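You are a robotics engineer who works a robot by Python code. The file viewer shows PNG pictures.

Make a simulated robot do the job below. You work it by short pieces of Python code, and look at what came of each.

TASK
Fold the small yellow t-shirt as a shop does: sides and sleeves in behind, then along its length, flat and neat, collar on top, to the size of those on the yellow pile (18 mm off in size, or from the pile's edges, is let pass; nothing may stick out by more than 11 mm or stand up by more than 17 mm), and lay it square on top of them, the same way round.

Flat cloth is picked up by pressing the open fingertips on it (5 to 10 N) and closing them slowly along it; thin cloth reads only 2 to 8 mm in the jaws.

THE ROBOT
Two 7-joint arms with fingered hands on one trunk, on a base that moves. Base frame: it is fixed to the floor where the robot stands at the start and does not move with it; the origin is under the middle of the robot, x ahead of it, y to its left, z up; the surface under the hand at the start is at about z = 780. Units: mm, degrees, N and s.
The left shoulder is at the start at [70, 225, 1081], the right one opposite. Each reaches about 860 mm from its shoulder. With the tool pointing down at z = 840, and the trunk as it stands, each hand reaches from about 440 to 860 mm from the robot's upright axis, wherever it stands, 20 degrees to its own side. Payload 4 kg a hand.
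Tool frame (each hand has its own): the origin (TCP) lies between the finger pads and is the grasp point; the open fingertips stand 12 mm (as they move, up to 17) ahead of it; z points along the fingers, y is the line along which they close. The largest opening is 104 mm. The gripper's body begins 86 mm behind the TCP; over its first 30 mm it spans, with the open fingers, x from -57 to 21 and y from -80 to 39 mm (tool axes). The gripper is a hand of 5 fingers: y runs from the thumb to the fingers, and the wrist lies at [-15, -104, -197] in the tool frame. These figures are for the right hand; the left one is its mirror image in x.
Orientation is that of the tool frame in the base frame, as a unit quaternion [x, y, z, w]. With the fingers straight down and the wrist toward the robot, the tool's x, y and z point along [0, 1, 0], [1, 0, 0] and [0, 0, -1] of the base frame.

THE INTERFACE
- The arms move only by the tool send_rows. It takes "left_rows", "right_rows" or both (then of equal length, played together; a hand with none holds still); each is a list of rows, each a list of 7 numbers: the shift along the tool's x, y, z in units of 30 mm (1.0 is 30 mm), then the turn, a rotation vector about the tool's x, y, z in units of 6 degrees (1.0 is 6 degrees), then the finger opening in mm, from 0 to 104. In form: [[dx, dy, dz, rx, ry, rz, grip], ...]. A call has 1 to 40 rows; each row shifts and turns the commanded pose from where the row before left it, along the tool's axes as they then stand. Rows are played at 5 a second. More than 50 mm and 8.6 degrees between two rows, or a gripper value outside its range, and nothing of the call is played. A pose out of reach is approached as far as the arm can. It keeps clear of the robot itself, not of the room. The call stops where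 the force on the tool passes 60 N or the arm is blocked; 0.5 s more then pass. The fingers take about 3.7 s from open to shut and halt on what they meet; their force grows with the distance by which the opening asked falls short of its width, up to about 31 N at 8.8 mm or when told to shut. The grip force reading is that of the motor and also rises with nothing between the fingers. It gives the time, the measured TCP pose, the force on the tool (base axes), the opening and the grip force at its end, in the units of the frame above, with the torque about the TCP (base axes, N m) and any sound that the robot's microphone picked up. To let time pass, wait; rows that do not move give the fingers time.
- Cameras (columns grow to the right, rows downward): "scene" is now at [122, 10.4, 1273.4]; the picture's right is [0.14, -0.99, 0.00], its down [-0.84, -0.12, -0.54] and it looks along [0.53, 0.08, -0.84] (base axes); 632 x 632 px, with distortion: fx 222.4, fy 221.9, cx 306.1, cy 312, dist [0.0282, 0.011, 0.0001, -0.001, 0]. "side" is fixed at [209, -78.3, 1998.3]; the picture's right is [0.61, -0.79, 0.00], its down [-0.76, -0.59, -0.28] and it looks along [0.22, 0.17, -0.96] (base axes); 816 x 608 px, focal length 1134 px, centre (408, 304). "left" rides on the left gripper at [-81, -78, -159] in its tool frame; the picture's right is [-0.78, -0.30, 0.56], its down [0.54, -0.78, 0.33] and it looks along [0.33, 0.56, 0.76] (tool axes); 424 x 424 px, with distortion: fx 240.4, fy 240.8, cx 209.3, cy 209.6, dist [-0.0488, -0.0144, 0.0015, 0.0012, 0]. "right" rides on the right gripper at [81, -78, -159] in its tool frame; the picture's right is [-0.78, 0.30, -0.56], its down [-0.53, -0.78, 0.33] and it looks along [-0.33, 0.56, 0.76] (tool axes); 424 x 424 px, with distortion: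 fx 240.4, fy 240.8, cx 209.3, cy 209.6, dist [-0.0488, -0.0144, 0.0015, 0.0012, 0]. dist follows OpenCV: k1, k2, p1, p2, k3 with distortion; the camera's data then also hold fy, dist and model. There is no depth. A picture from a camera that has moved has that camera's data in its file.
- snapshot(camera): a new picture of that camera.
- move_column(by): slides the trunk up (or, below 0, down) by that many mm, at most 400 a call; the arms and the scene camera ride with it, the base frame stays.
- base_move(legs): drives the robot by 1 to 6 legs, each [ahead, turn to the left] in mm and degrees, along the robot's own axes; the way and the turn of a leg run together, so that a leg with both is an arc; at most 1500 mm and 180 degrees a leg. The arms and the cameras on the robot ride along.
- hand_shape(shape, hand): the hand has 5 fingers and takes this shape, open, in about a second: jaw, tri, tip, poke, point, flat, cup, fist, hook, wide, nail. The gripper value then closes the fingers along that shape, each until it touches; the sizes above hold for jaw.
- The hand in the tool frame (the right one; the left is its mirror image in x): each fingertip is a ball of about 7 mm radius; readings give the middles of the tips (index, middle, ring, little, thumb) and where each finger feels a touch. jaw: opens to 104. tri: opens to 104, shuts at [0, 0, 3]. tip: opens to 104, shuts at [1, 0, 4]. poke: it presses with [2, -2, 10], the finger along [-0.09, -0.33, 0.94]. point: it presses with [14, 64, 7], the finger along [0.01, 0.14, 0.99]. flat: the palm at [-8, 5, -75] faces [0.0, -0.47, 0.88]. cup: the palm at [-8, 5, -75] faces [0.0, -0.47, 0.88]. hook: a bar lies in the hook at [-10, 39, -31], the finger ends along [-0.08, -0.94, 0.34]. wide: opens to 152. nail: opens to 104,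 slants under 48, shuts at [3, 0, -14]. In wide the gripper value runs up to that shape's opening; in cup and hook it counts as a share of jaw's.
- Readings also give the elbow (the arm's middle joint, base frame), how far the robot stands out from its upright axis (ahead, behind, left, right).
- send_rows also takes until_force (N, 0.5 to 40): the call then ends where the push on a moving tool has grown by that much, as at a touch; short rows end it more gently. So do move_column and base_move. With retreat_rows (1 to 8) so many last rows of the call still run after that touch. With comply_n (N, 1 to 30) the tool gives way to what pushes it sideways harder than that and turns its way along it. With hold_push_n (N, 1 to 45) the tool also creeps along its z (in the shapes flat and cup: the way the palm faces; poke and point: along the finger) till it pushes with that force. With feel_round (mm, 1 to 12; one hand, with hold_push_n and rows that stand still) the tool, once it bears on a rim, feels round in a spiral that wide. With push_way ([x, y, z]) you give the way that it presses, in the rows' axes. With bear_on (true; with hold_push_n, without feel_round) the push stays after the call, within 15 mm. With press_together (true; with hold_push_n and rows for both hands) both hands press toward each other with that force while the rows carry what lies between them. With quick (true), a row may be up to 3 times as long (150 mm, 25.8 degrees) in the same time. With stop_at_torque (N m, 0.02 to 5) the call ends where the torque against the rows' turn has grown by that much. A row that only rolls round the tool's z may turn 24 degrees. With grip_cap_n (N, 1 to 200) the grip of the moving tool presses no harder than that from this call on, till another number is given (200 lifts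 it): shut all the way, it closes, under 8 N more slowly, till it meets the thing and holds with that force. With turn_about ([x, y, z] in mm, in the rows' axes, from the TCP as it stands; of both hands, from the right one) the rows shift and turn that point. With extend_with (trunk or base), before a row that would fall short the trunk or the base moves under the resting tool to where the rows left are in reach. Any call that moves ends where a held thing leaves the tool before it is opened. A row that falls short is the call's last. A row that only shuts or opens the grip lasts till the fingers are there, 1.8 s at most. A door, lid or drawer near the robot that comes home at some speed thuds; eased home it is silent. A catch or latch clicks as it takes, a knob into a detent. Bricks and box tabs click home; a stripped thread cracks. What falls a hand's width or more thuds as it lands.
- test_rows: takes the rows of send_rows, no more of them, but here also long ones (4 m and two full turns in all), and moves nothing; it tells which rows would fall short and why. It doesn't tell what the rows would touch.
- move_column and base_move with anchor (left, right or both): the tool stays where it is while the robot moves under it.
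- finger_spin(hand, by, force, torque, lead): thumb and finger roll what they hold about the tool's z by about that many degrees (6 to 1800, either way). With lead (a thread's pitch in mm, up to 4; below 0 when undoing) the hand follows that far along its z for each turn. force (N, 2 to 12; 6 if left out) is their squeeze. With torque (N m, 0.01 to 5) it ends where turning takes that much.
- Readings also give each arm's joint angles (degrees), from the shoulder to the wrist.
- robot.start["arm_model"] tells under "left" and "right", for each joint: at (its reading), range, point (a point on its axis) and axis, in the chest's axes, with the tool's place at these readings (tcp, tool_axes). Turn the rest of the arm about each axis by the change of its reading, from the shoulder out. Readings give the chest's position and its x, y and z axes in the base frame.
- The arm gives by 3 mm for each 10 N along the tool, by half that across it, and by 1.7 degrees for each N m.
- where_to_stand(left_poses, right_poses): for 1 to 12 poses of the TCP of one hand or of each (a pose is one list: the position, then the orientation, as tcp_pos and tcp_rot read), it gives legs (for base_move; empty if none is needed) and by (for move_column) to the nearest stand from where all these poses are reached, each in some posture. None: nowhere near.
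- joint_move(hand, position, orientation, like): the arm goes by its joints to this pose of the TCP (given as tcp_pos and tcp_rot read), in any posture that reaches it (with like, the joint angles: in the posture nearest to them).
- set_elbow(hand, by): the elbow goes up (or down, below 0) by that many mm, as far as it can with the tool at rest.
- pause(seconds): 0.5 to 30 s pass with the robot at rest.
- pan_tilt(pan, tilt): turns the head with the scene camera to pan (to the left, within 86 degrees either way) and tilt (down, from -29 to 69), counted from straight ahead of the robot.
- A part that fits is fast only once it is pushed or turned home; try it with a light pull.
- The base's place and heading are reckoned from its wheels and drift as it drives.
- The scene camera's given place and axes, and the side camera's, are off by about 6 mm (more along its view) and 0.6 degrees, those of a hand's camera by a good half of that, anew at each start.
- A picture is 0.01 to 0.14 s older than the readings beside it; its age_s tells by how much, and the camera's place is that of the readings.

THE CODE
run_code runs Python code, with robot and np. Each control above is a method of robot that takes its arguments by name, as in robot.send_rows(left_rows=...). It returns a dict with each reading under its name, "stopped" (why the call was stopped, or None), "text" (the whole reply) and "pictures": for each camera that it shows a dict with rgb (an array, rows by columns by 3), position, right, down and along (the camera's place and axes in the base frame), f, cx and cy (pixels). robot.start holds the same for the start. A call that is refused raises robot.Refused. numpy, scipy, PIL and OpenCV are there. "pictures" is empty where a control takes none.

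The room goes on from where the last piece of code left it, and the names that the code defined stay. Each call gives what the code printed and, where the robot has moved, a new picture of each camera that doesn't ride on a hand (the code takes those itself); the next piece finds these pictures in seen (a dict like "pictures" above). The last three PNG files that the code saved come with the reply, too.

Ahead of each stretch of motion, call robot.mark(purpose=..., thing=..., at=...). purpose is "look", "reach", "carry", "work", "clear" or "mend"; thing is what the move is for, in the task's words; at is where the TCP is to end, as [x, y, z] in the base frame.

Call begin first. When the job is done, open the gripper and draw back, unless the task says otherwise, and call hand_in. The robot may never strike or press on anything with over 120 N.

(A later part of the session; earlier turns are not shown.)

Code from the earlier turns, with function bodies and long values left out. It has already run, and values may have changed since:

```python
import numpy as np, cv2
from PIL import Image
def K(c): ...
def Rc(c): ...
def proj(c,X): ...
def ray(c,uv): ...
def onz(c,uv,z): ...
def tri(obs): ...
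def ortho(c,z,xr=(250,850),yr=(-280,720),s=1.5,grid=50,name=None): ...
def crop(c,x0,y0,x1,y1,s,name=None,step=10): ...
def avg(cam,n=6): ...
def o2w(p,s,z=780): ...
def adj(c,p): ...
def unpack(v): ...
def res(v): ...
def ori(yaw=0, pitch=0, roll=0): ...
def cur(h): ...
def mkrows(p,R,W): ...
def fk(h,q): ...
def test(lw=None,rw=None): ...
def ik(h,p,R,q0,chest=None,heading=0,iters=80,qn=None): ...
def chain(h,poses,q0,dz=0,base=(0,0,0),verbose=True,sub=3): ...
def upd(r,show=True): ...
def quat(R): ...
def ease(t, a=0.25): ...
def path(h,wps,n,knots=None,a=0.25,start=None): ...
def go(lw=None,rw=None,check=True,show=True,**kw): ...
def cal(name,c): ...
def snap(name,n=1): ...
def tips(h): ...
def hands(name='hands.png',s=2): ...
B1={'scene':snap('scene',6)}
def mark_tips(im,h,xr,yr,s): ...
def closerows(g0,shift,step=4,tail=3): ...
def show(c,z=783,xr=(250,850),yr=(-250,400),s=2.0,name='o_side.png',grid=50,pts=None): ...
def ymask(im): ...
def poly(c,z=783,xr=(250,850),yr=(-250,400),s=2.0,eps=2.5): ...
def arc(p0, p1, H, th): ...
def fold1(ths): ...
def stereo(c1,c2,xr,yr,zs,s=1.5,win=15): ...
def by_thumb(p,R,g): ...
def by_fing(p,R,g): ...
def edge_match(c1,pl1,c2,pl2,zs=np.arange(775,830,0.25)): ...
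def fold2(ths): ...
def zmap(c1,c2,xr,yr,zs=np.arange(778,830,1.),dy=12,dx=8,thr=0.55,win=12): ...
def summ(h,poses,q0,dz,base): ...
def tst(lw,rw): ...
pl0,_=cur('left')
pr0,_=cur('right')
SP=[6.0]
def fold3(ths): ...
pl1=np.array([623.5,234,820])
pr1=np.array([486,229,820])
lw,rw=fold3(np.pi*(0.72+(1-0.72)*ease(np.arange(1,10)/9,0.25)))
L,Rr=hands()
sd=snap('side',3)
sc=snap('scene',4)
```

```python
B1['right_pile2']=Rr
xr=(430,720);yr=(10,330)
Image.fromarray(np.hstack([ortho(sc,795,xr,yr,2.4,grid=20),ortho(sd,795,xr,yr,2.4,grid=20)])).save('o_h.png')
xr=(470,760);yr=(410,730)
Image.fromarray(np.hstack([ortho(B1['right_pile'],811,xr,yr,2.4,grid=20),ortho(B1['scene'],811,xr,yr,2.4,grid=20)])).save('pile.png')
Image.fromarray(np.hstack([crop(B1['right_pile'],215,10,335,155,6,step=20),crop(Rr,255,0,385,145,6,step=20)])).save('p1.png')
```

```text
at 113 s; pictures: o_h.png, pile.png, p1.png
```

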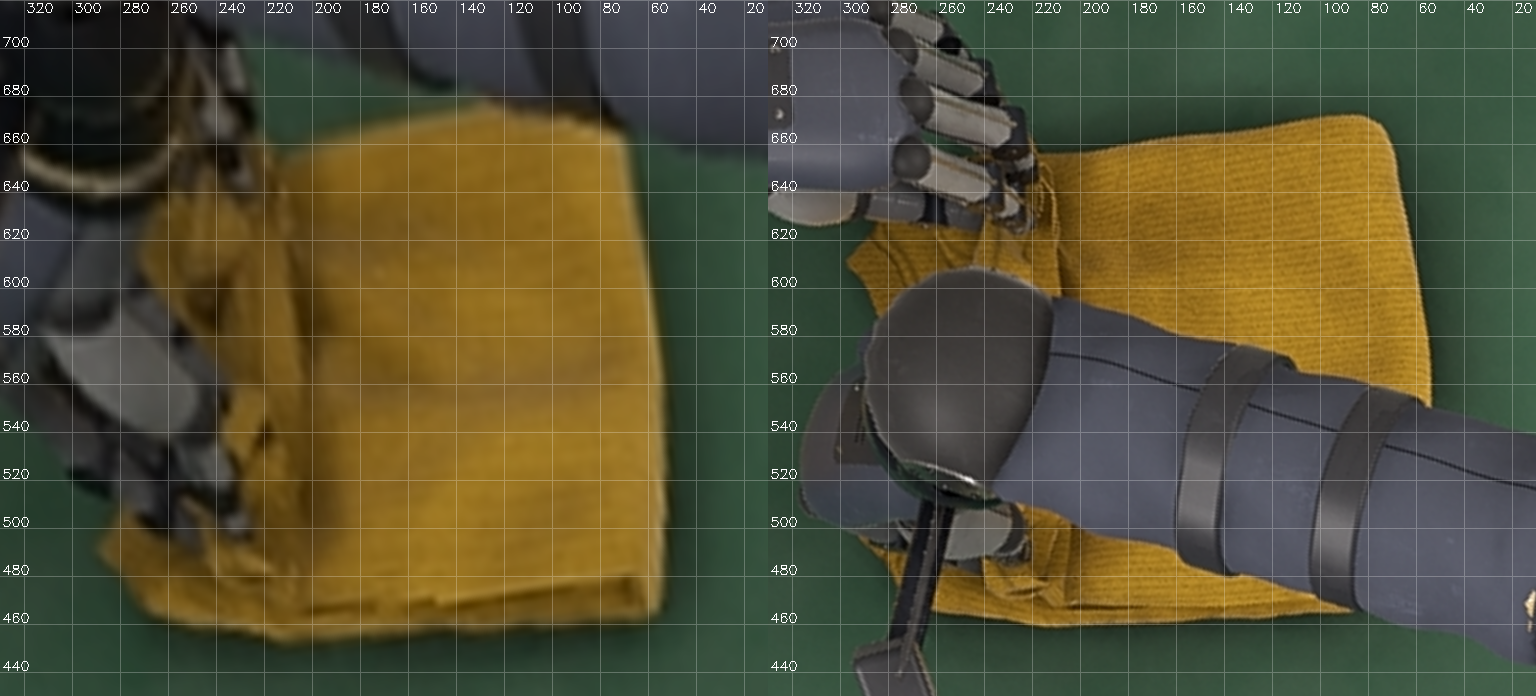

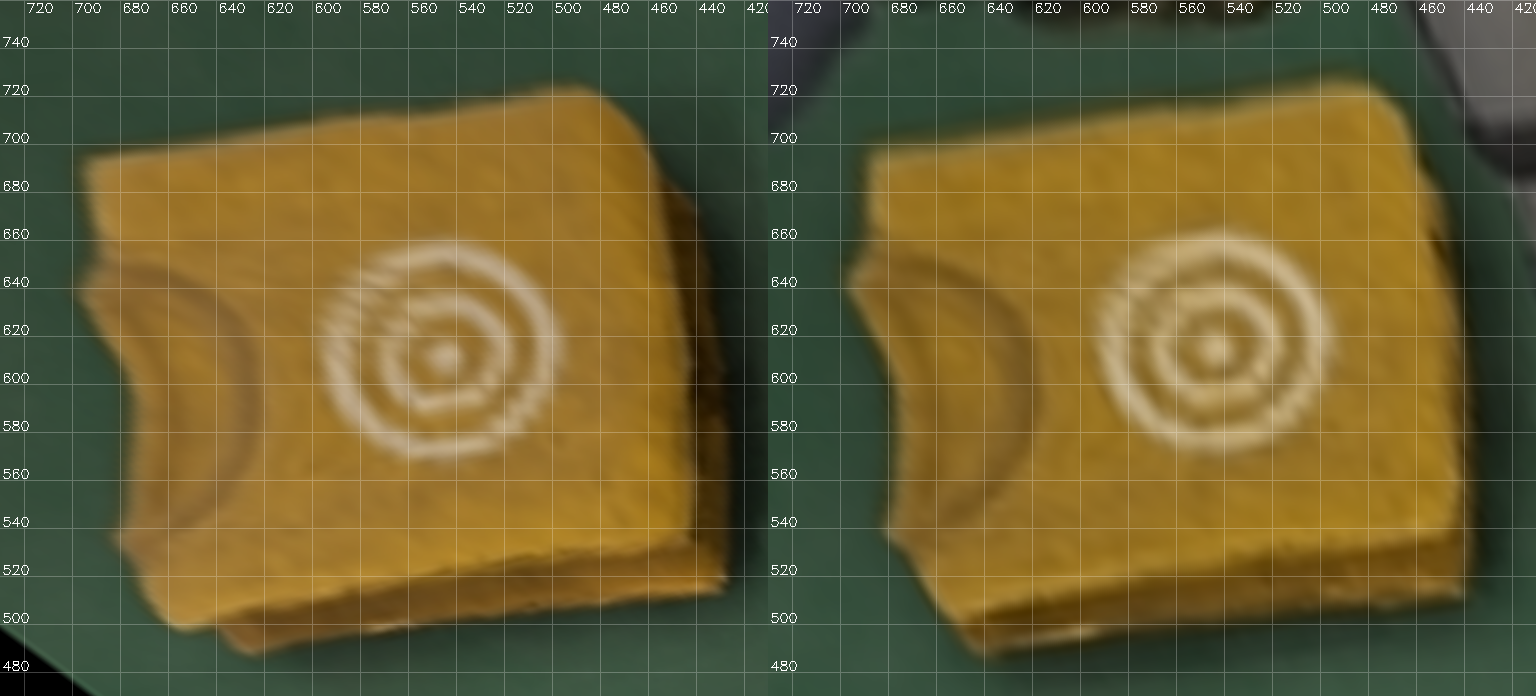

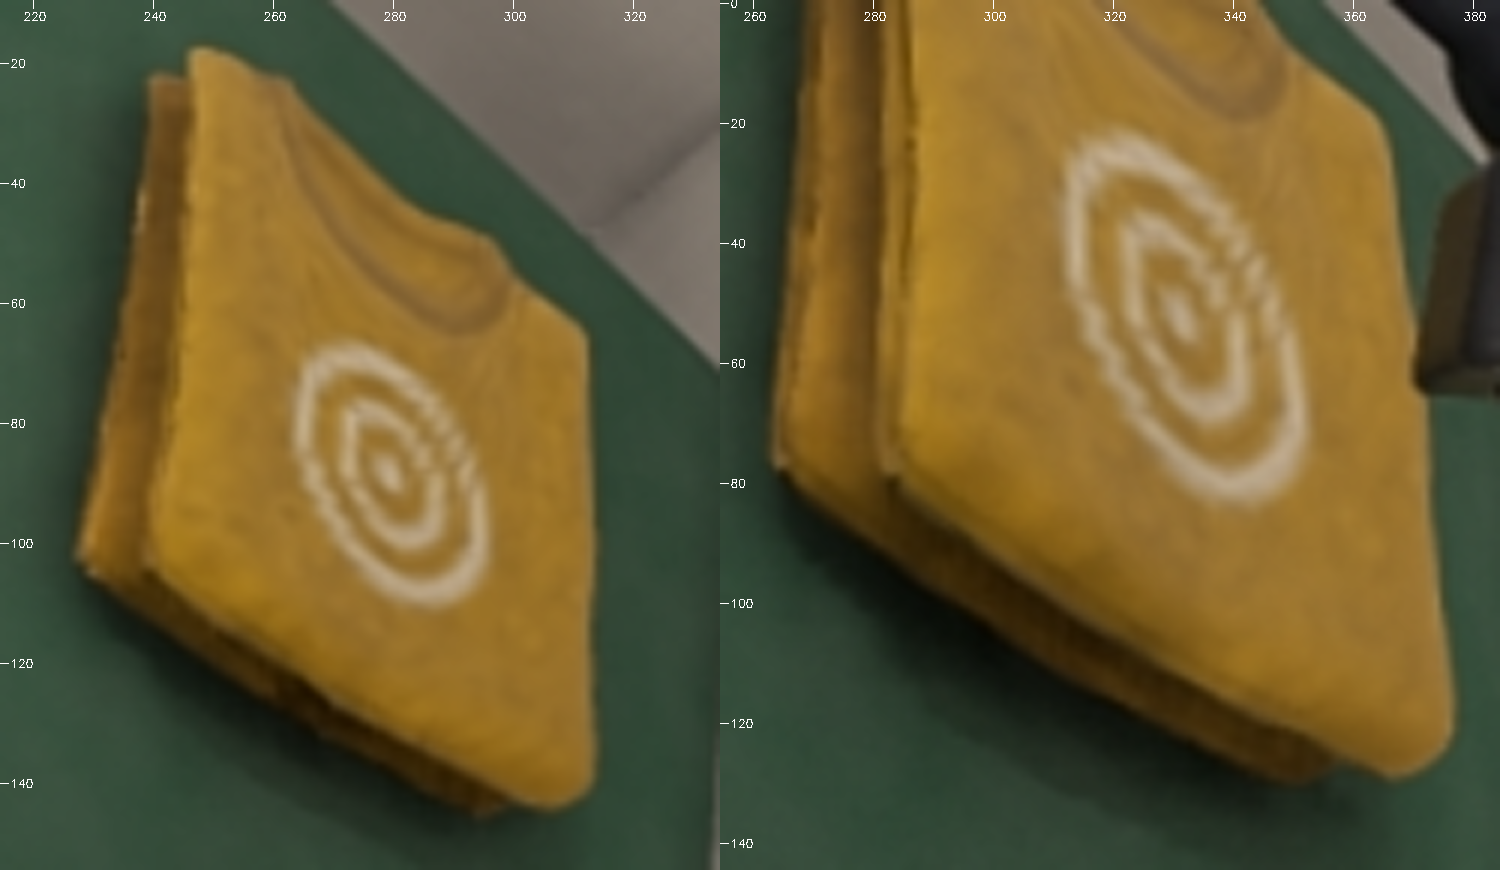

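```python
robot.mark(purpose='mend',thing='hem of the yellow t-shirt',at=[624,216,819])
pl,Rl=cur('left');pr,Rq=cur('right')
lw=path('left',[([625,214,858],ori(-86,23),0),([626,178,898],ori(-85,21),0),([625,196,858],ori(-86,23),0),([624,216,819],ori(-86,25),0)],15,knots=[0,.25,.52,.76,1],a=0.15)
rw=path('right',[([486,211,858],ori(77,-14),0),([487,177,898],ori(80,-12),0),([486,195,858],ori(78,-14),0),([485,215,819],ori(77,-16),0)],15,knots=[0,.25,.52,.76,1],a=0.15)
r=go(lw,rw)
L,Rr=hands();sd=snap('side',3);sc=snap('scene',4)
xr=(430,720);yr=(10,330)
Image.fromarray(np.hstack([ortho(sc,795,xr,yr,2.4,grid=20),ortho(sd,795,xr,yr,2.4,grid=20)])).save('o_h.png')
```

```text
t 115.8 stopped: None chest [-0.0, 0.3, 1111.3]
   left [623.6, 215.9, 819.1] [0.0, -1.0, 1.3] 3.0 14.8 [62.0, 36.6, -58.9, 47.4, 127.4, -78.7, -90.3]
   right [485.4, 215.1, 819.4] [1.0, 0.9, 0.3] 3.8 15.0 [81.5, -14.5, -92.2, 58.5, 84.1, -64.7, -4.0]
at 117 s; pictures: scene, side, hands.png, o_h.png
```

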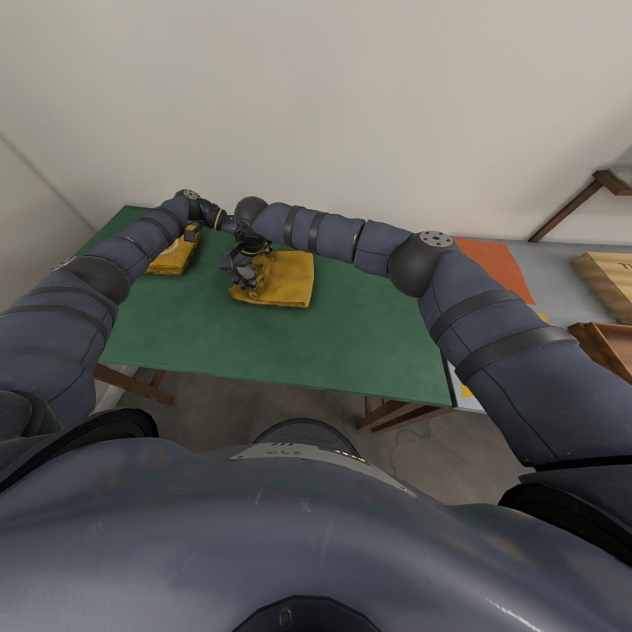

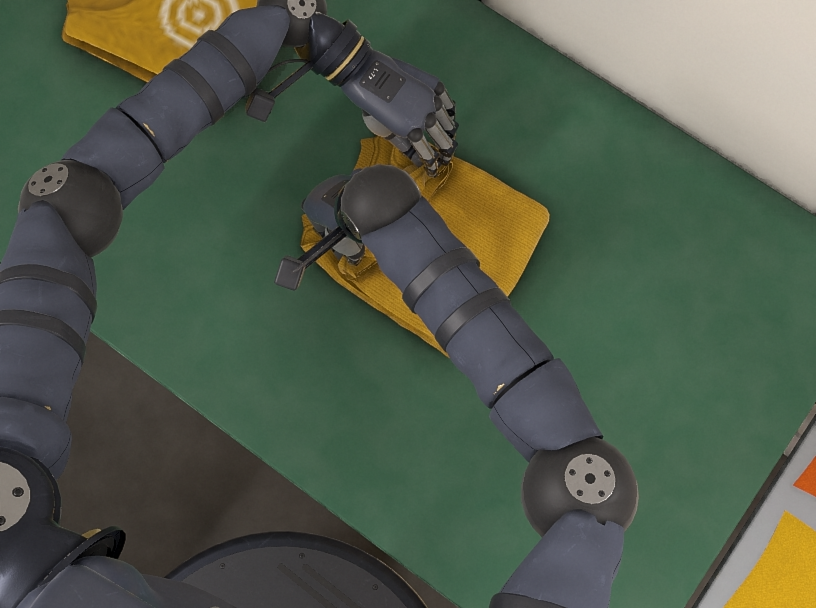

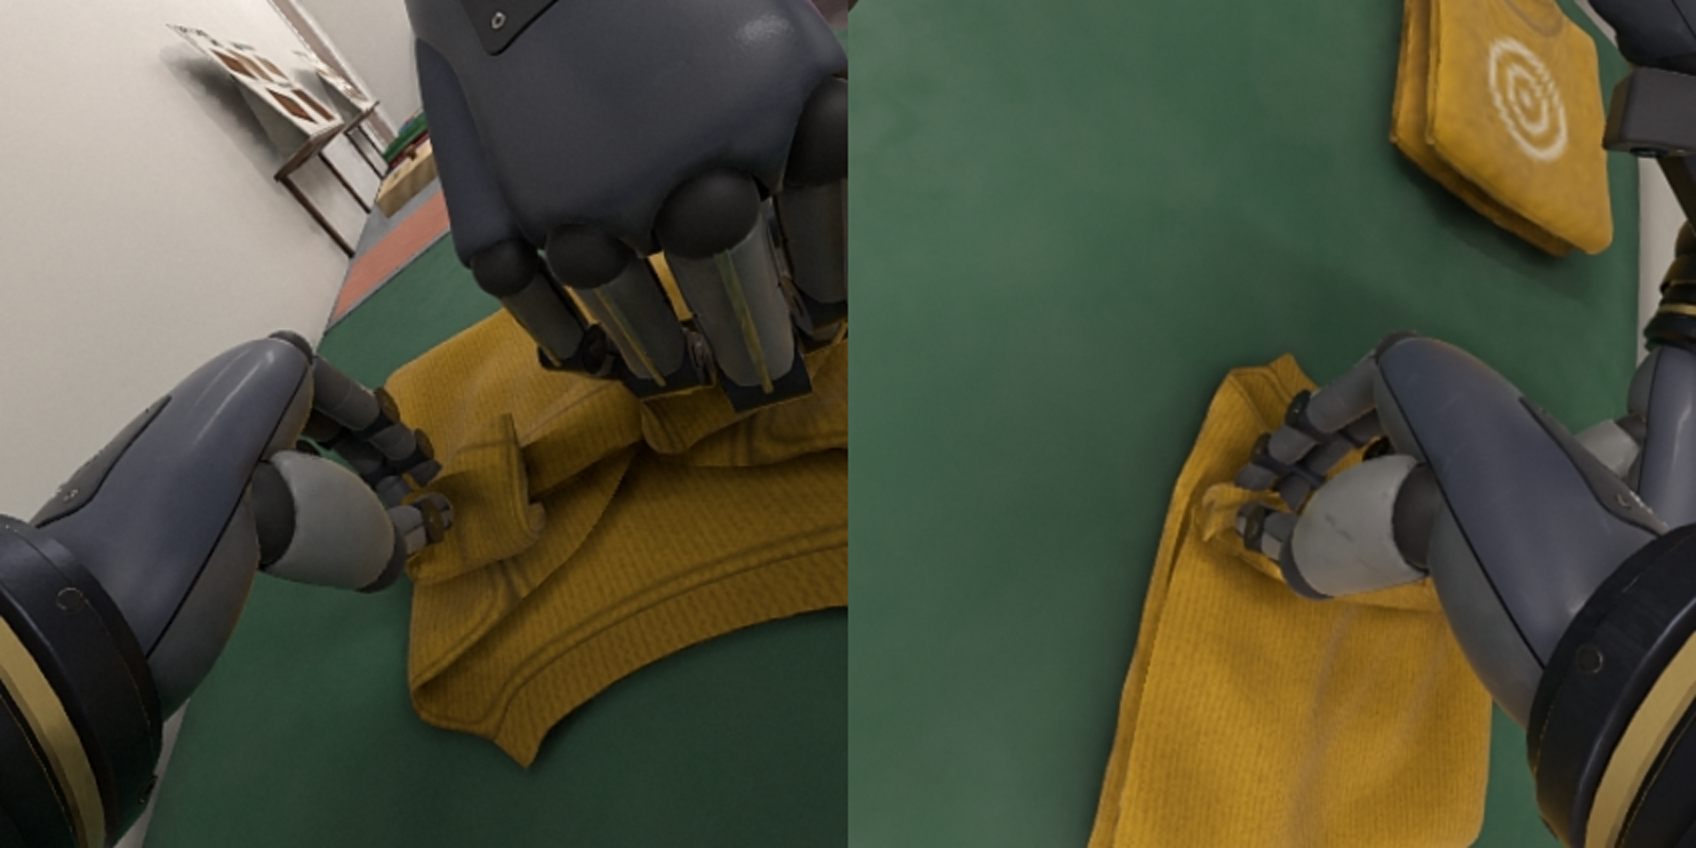

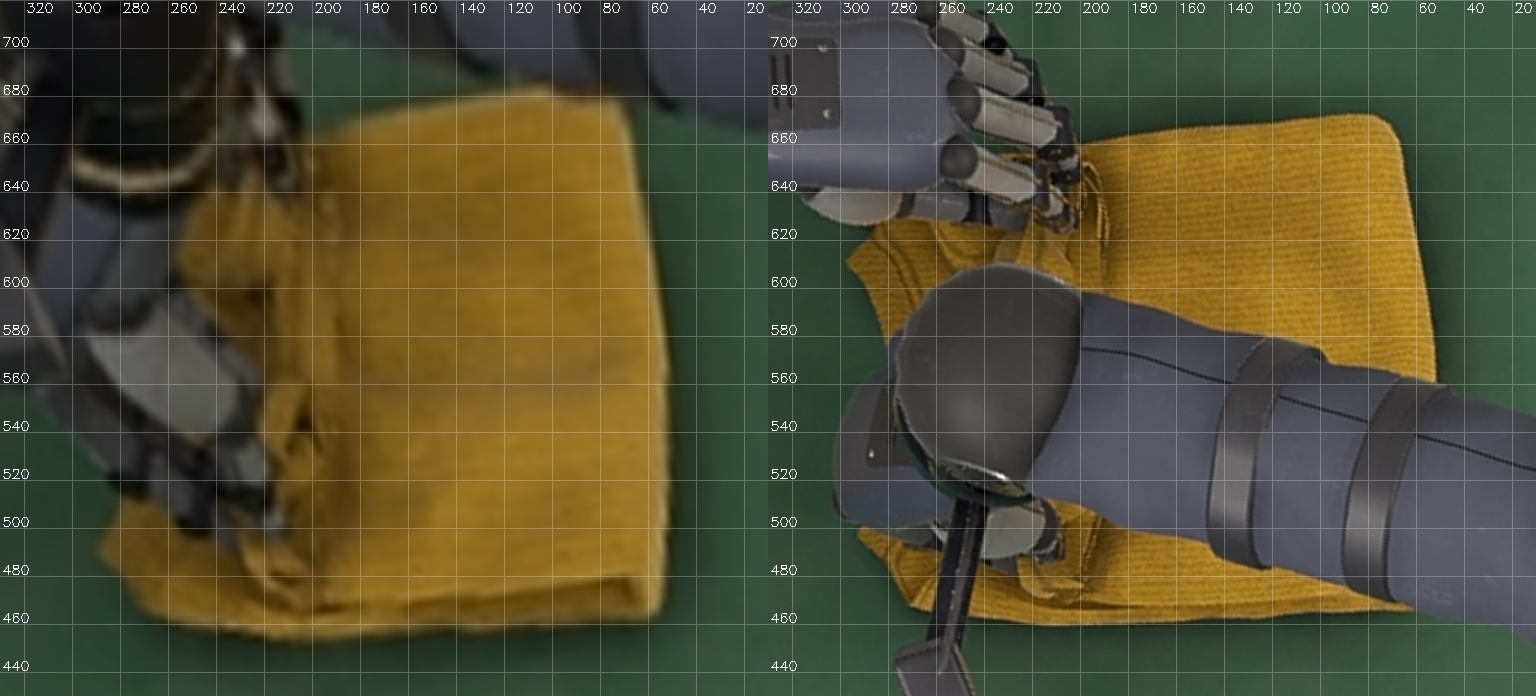

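```python
robot.mark(purpose='mend',thing='hem of the yellow t-shirt',at=[624,211,819])
Y=[190,120,35,8,70,150,196,211];Zs=[880,938,950,930,905,872,840,819]
kn=[0,.12,.27,.42,.52,.65,.8,.92,1]
fr=lambda y:np.clip((y-0)/211,0,1)
lw=path('left',[([631-7*fr(y),y+1,z],ori(-83-3*fr(y),12+13*fr(y)),0) for y,z in zip(Y,Zs)],30,knots=kn,a=0.1)
rw=path('right',[([493-8*fr(y),y,z],ori(89-12*fr(y),-6-10*fr(y)),0) for y,z in zip(Y,Zs)],30,knots=kn,a=0.1)
r=go(lw,rw)
L,Rr=hands();sd=snap('side',3);sc=snap('scene',4)
xr=(430,720);yr=(10,330)
Image.fromarray(np.hstack([ortho(sc,795,xr,yr,2.4,grid=20),ortho(sd,795,xr,yr,2.4,grid=20)])).save('o_h.png')
```

```text
t 123.6 stopped: None chest [0.2, 0.1, 1111.1]
   left [624.4, 211.8, 819.3] [-0.3, -0.6, 2.7] 3.0 14.7 [62.3, 36.2, -59.0, 47.5, 126.8, -78.4, -89.2]
   right [485.2, 211.2, 818.3] [0.5, 0.2, 0.2] 3.5 15.2 [80.2, -13.6, -90.4, 59.3, 82.6, -65.7, -4.0]
at 125 s; pictures: scene, side, hands.png, o_h.png
```

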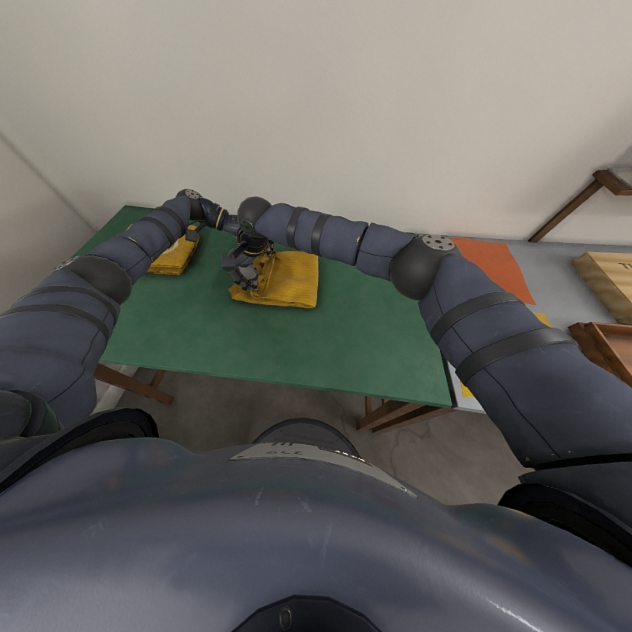

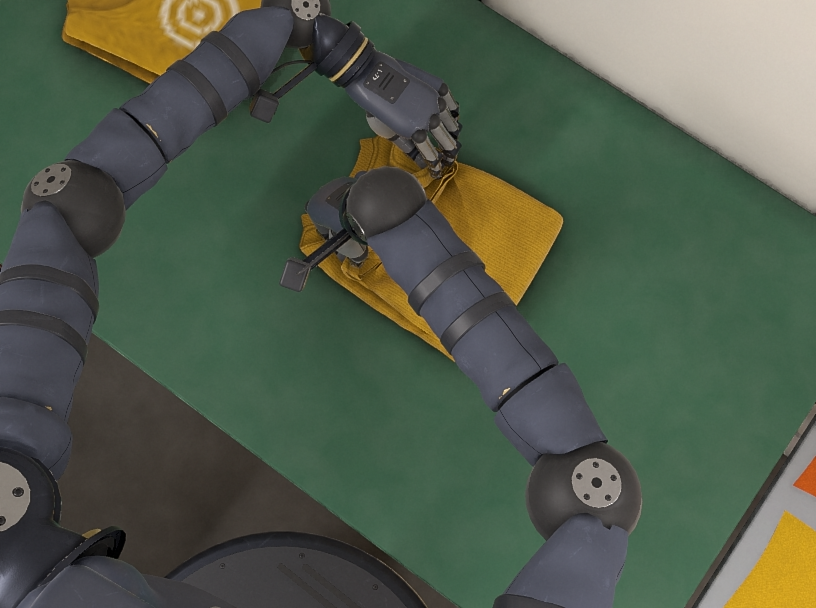

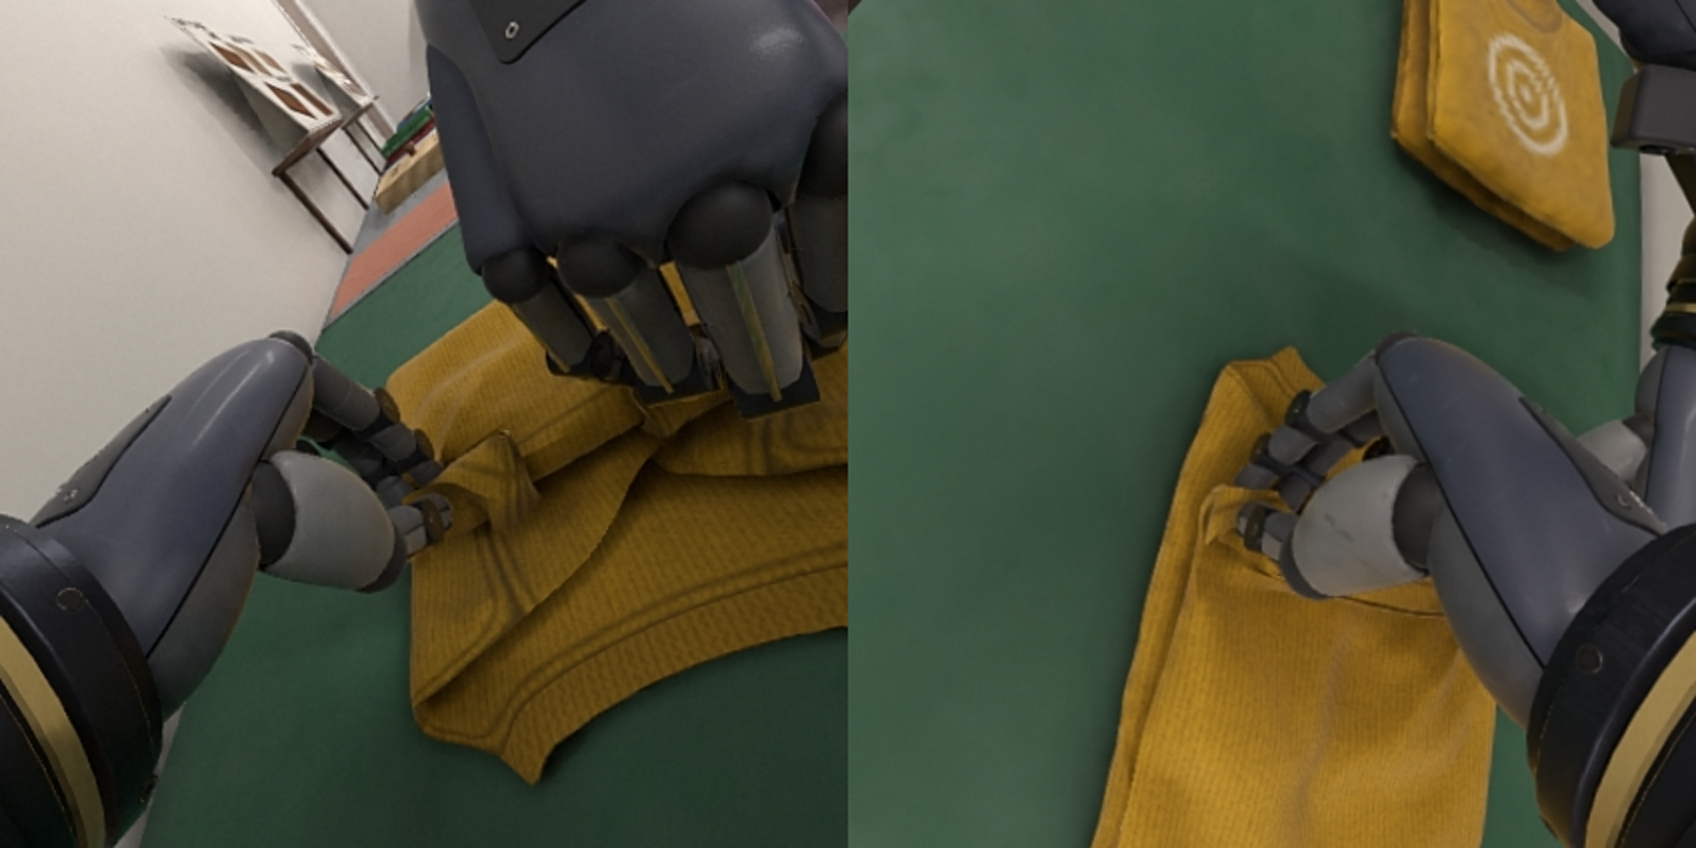

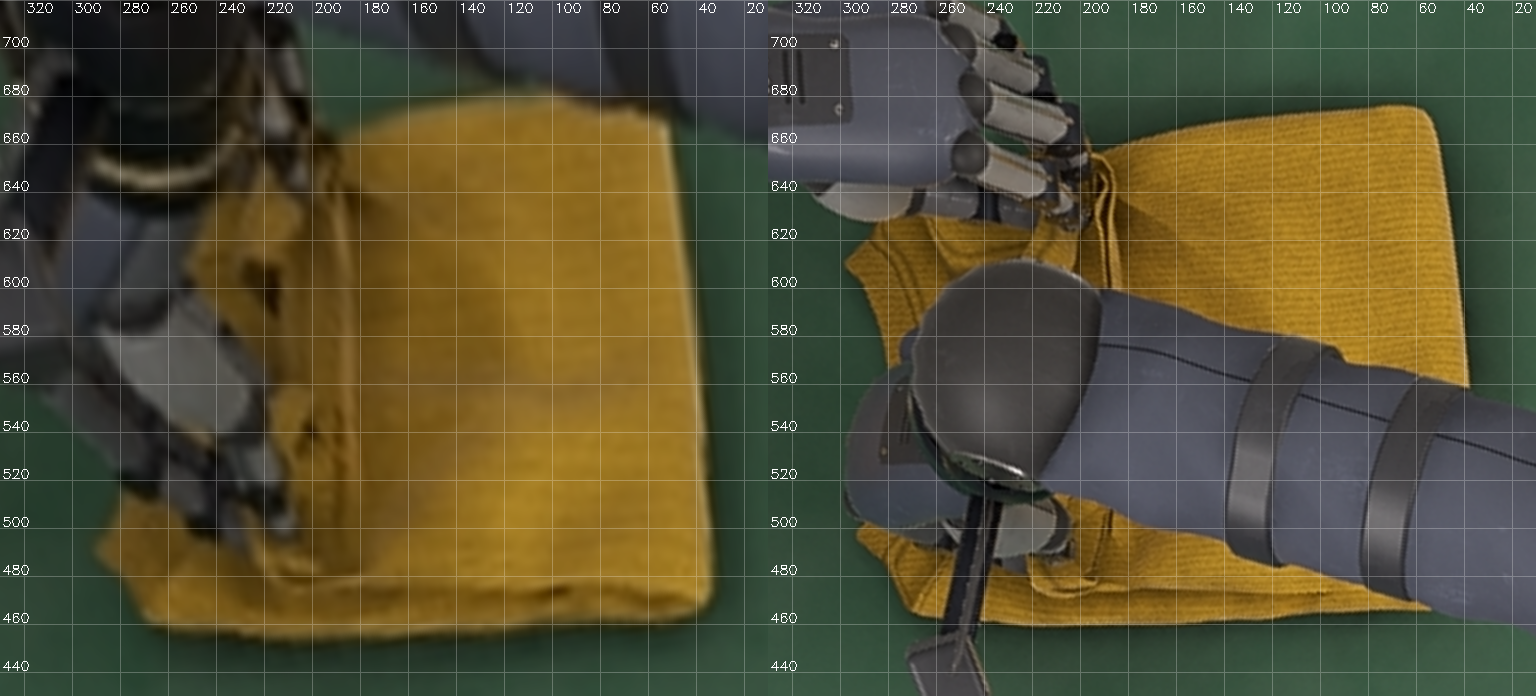

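```python
robot.mark(purpose='work',thing='hem of the yellow t-shirt',at=[621,220,817])
lw=path('left',[([622,216,822],ori(-86,26),0),([621,220,817],ori(-86,27),0)],6)
rw=path('right',[([482,220,822],ori(77,-16),0),([480,228,817],ori(76,-16),0)],6)
r=go(lw,rw)
L,Rr=hands();sd=snap('side',3);sc=snap('scene',4)
xr=(430,720);yr=(10,330)
Image.fromarray(np.hstack([ortho(sc,795,xr,yr,2.4,grid=20),ortho(sd,795,xr,yr,2.4,grid=20)])).save('o_h.png')
```

```text
t 126.8 stopped: None chest [0.2, 0.2, 1111.1]
   left [620.8, 219.6, 816.3] [0.0, -1.6, 0.4] 3.0 14.6 [60.6, 36.9, -57.2, 46.8, 128.4, -79.5, -92.1]
   right [479.6, 227.7, 817.3] [1.4, -0.1, -0.2] 3.5 14.9 [79.9, -16.6, -90.4, 56.3, 82.0, -65.7, -3.4]
at 127 s; pictures: scene, side, hands.png, o_h.png
```

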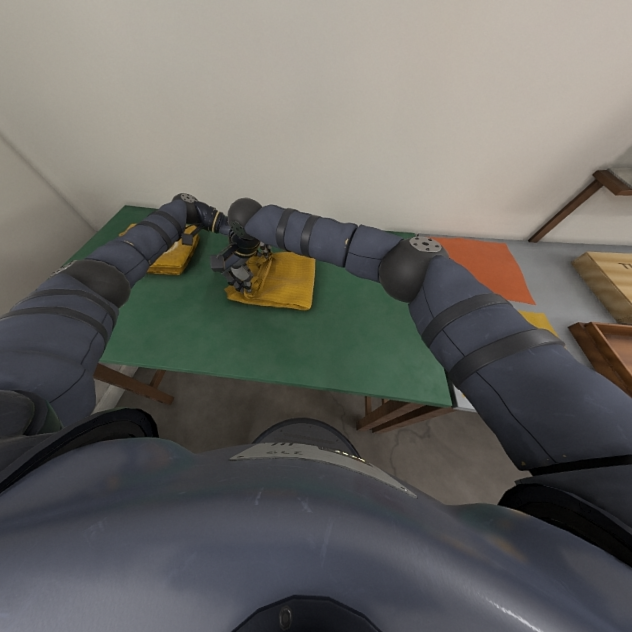

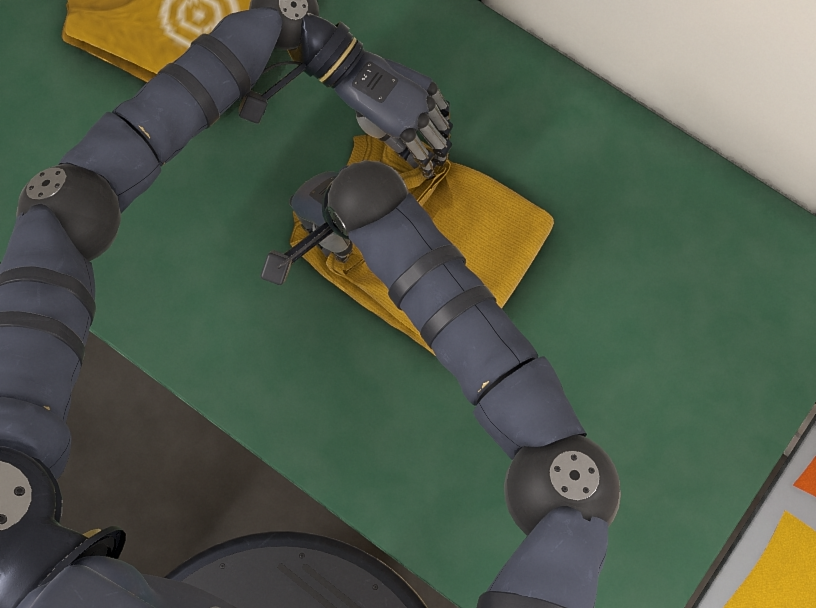

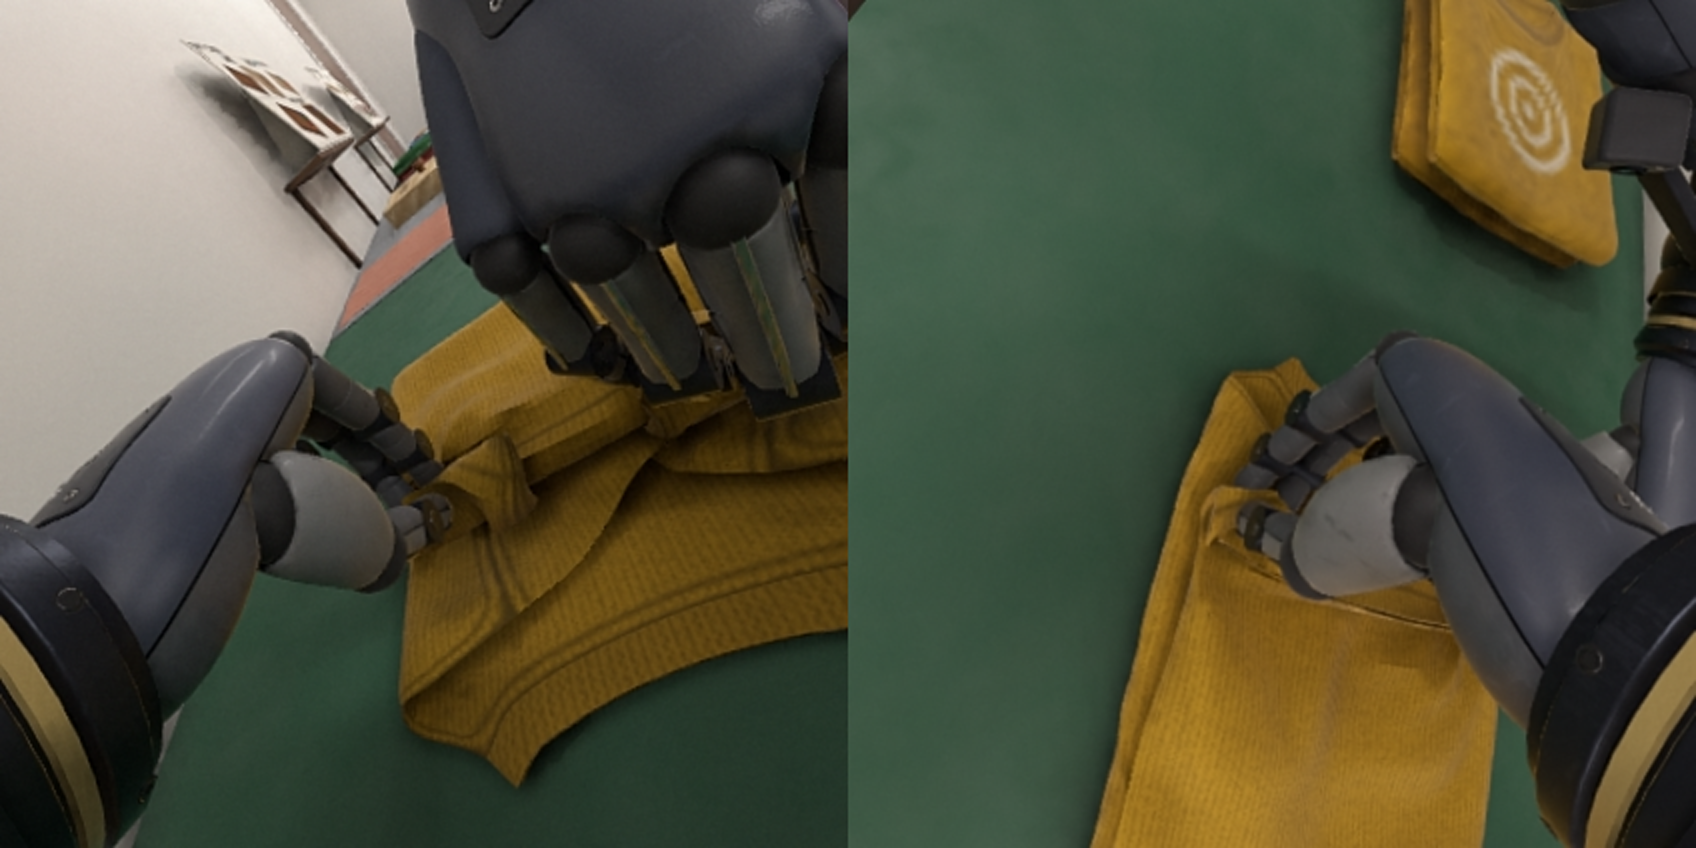

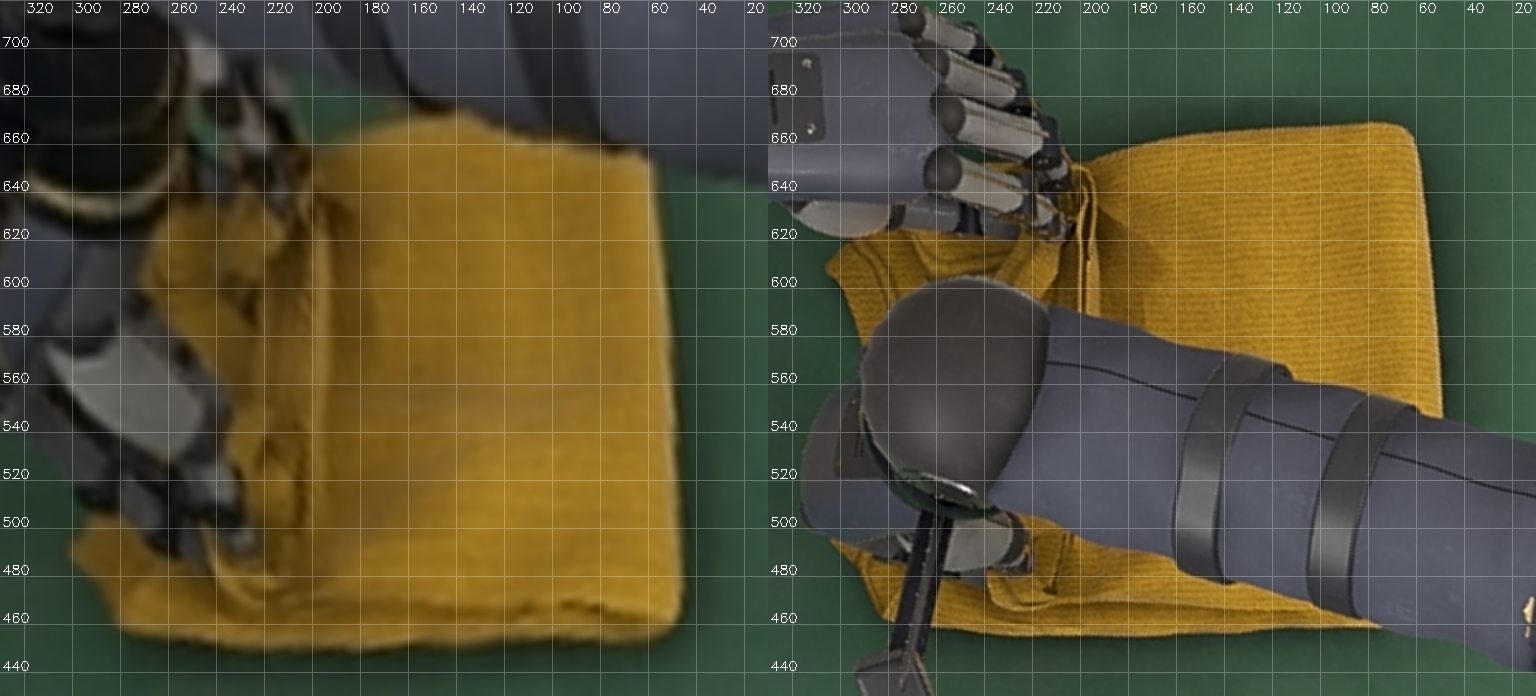

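```python
robot.mark(purpose='mend',thing='hem of the yellow t-shirt',at=[617,229,818])
def f4(t,a=176,H=140):
    y=55+a*(-np.cos(t)); z=808+H*np.sin(t)+10*(1-np.sin(t))**2; f=np.clip((y-55)/176,0,1)
    return (np.array([622-5*f,y-1-f,z]),ori(-83-3*f,13+13*f),0),(np.array([483-7*f,y-1+3*f,z]),ori(88-12*f,-7-9*f),0)
up=[f4(np.pi*k,a=a,H=H) for k,a,H in((0.88,162,135),(0.72,165,138),(0.53,176,142))]
lw=path('left',[u[0] for u in up],11,a=0.25);rw=path('right',[u[1] for u in up],11,a=0.25)
dn=[f4(np.pi*(0.53+0.47*k),H=141) for k in ease(np.arange(1,15)/14,0.2)]
lw+=[d[0] for d in dn];rw+=[d[1] for d in dn]
r=go(lw,rw)
L,Rr=hands();sd=snap('side',3);sc=snap('scene',4)
xr=(430,720);yr=(10,330)
Image.fromarray(np.hstack([ortho(sc,795,xr,yr,2.4,grid=20),ortho(sd,795,xr,yr,2.4,grid=20)])).save('o_h.png')
```

```text
t 132.2 stopped: None chest [0.2, 0.3, 1111.3]
   left [617.3, 229.7, 818.1] [-0.8, -0.8, 0.5] 3.0 15.0 [61.1, 38.4, -58.5, 47.7, 129.1, -79.6, -91.9]
   right [476.4, 233.4, 817.9] [-0.1, 0.4, 0.4] 3.5 15.2 [80.4, -17.4, -91.3, 56.2, 82.1, -65.1, -2.0]
at 134 s; pictures: scene, side, hands.png, o_h.png
```

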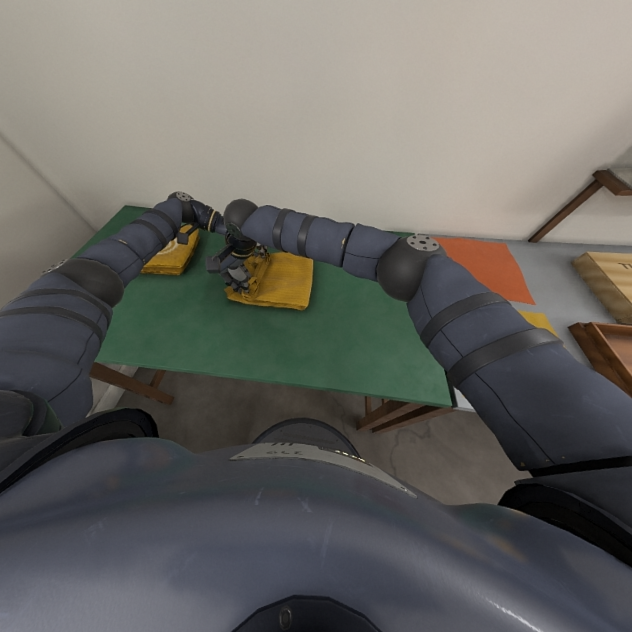

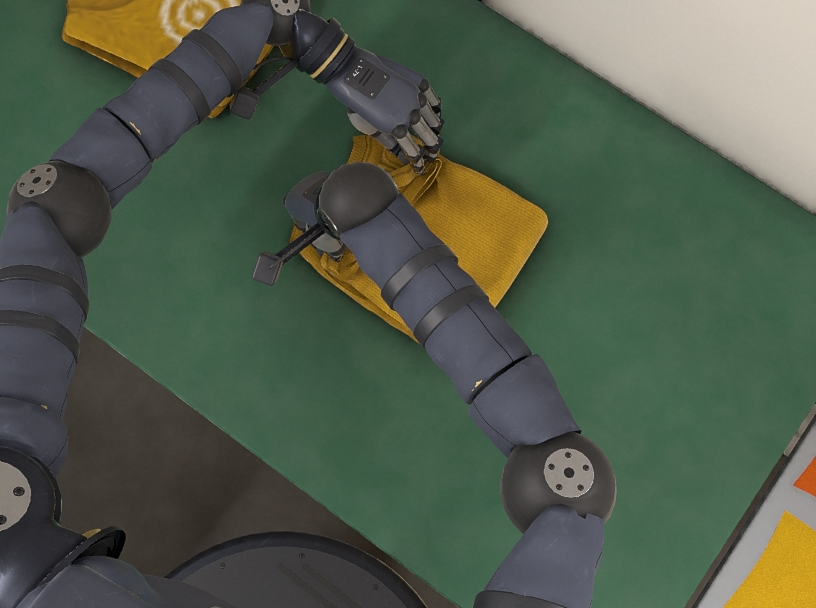

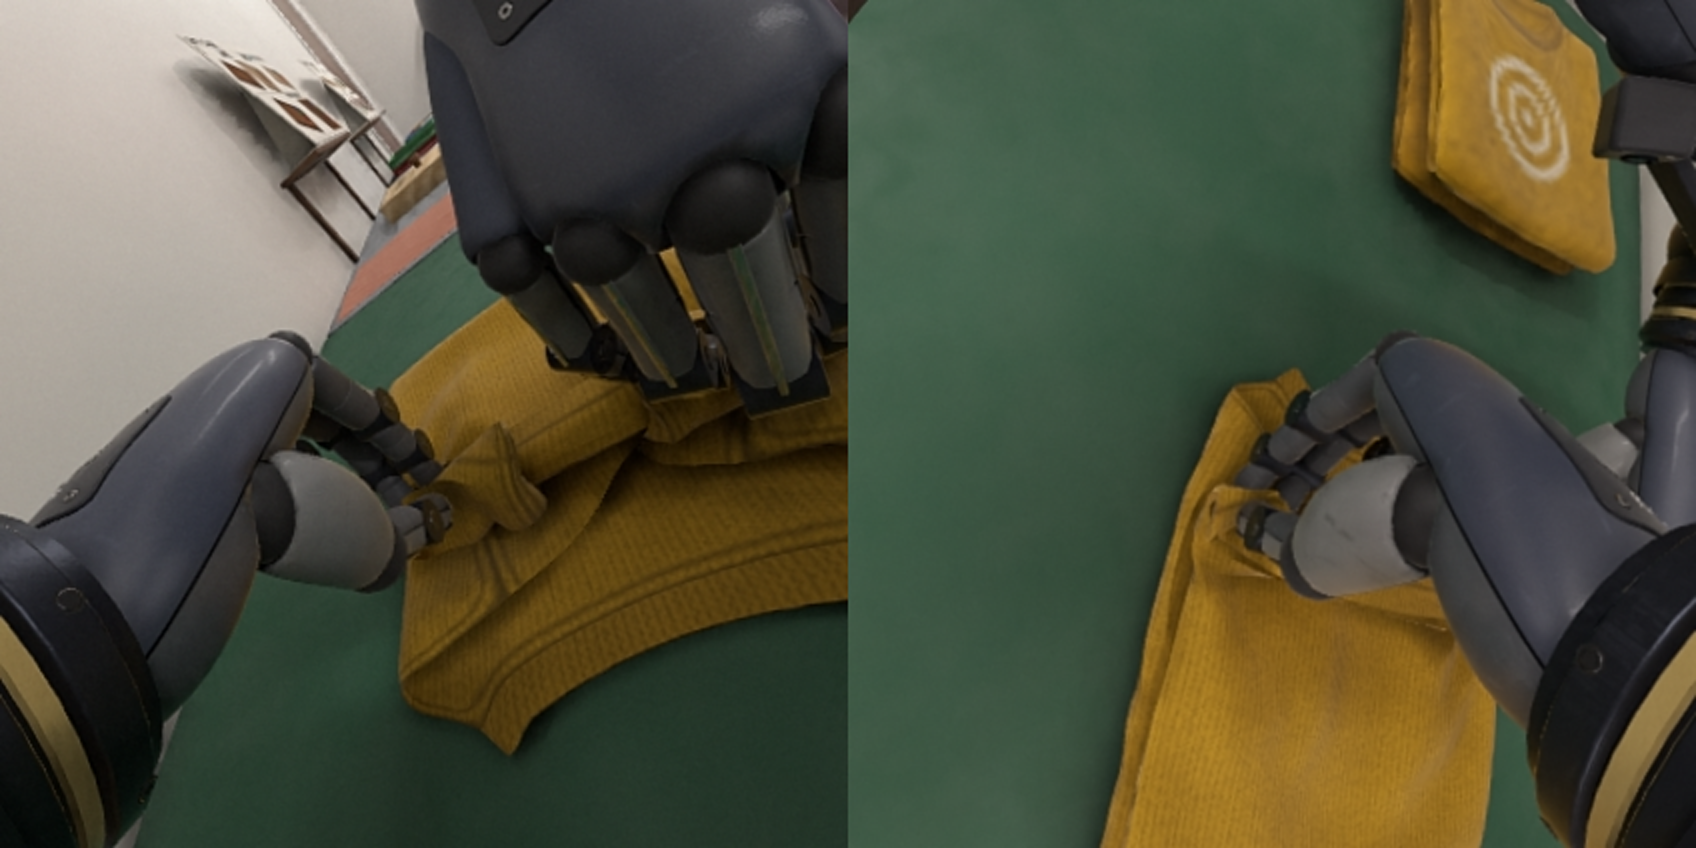

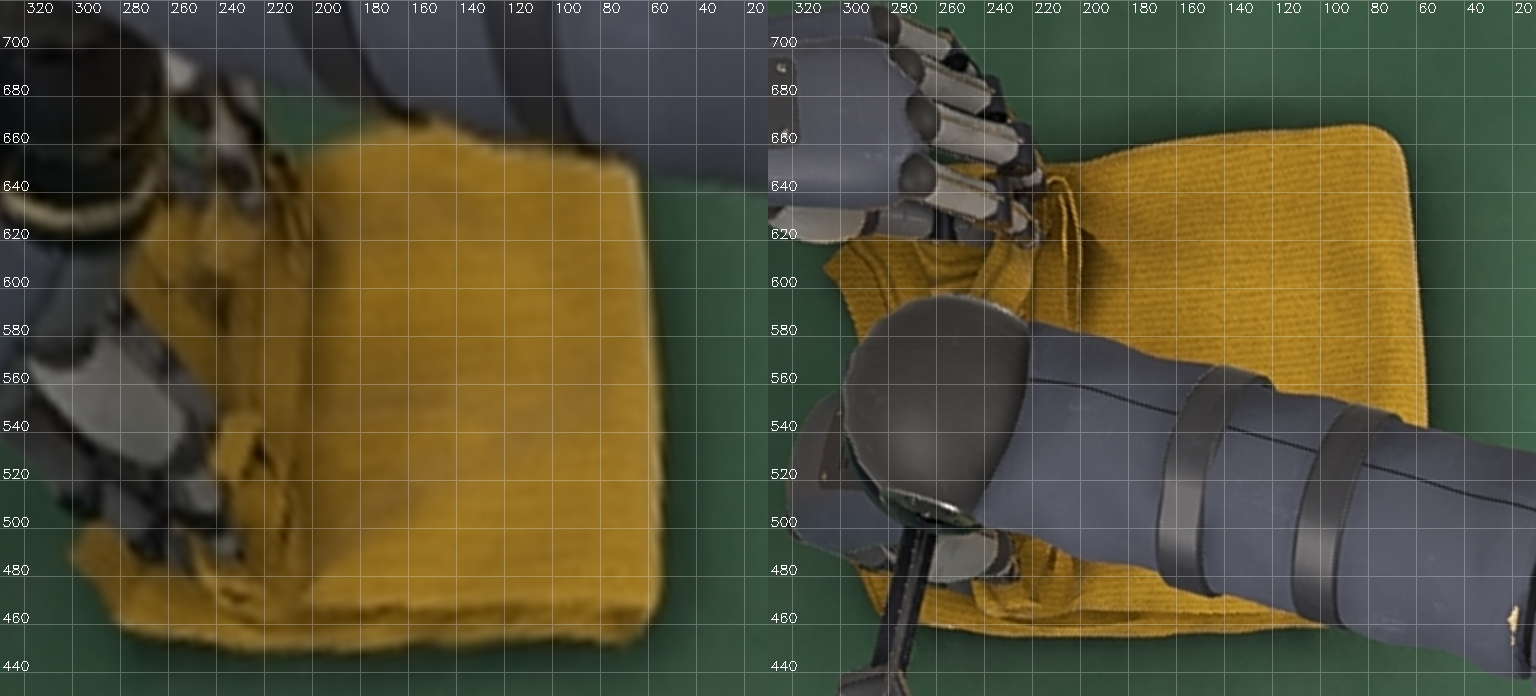

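```python
robot.mark(purpose='clear',thing='hem of the yellow t-shirt',at=[617,236,842])
lw=path('left',[([617,236,826],ori(-86,20),26),([618,234,846],ori(-84,6),42)],9,knots=[0,.6,1],a=0)
rw=path('right',[([476,239,824],ori(76,-12),26),([478,236,846],ori(76,0),42)],9,knots=[0,.6,1],a=0)
r=go(lw,rw)
L,Rr=hands();sd=snap('side',3);sc=snap('scene',6)
xr=(430,720);yr=(30,350)
Image.fromarray(np.hstack([ortho(sc,805,xr,yr,2.4,grid=20),ortho(sd,805,xr,yr,2.4,grid=20)])).save('o_h.png')
Image.fromarray(np.hstack([crop(L,180,170,380,370,4,step=20),crop(Rr,140,170,340,370,4,step=20)])).save('p1.png')
print(tips('left').round(1),tips('right').round(1))
```

```text
t 136.0 stopped: None chest [0.2, -0.0, 1111.3]
   left [618.4, 234.1, 846.1] [-1.2, 0.7, 0.3] 40.8 0.0 [71.4, 41.2, -69.0, 60.1, 114.8, -75.8, -73.2]
   right [478.2, 235.8, 846.6] [0.0, 0.3, -0.4] 40.0 0.1 [79.8, -6.4, -89.1, 72.8, 77.3, -52.5, 4.2]
[[614.8 205.7 845.1]
 [632.8 207.2 845.8]
 [649.  209.3 847.9]
 [664.3 209.7 860.6]
 [615.2 262.8 840.9]] [[478.7 264.6 842.3]
 [495.1 260.5 842.9]
 [510.9 257.  846.3]
 [527.4 255.1 858. ]
 [471.1 208.4 843.8]]
at 136 s; pictures: scene, side, hands.png, o_h.png, p1.png
```

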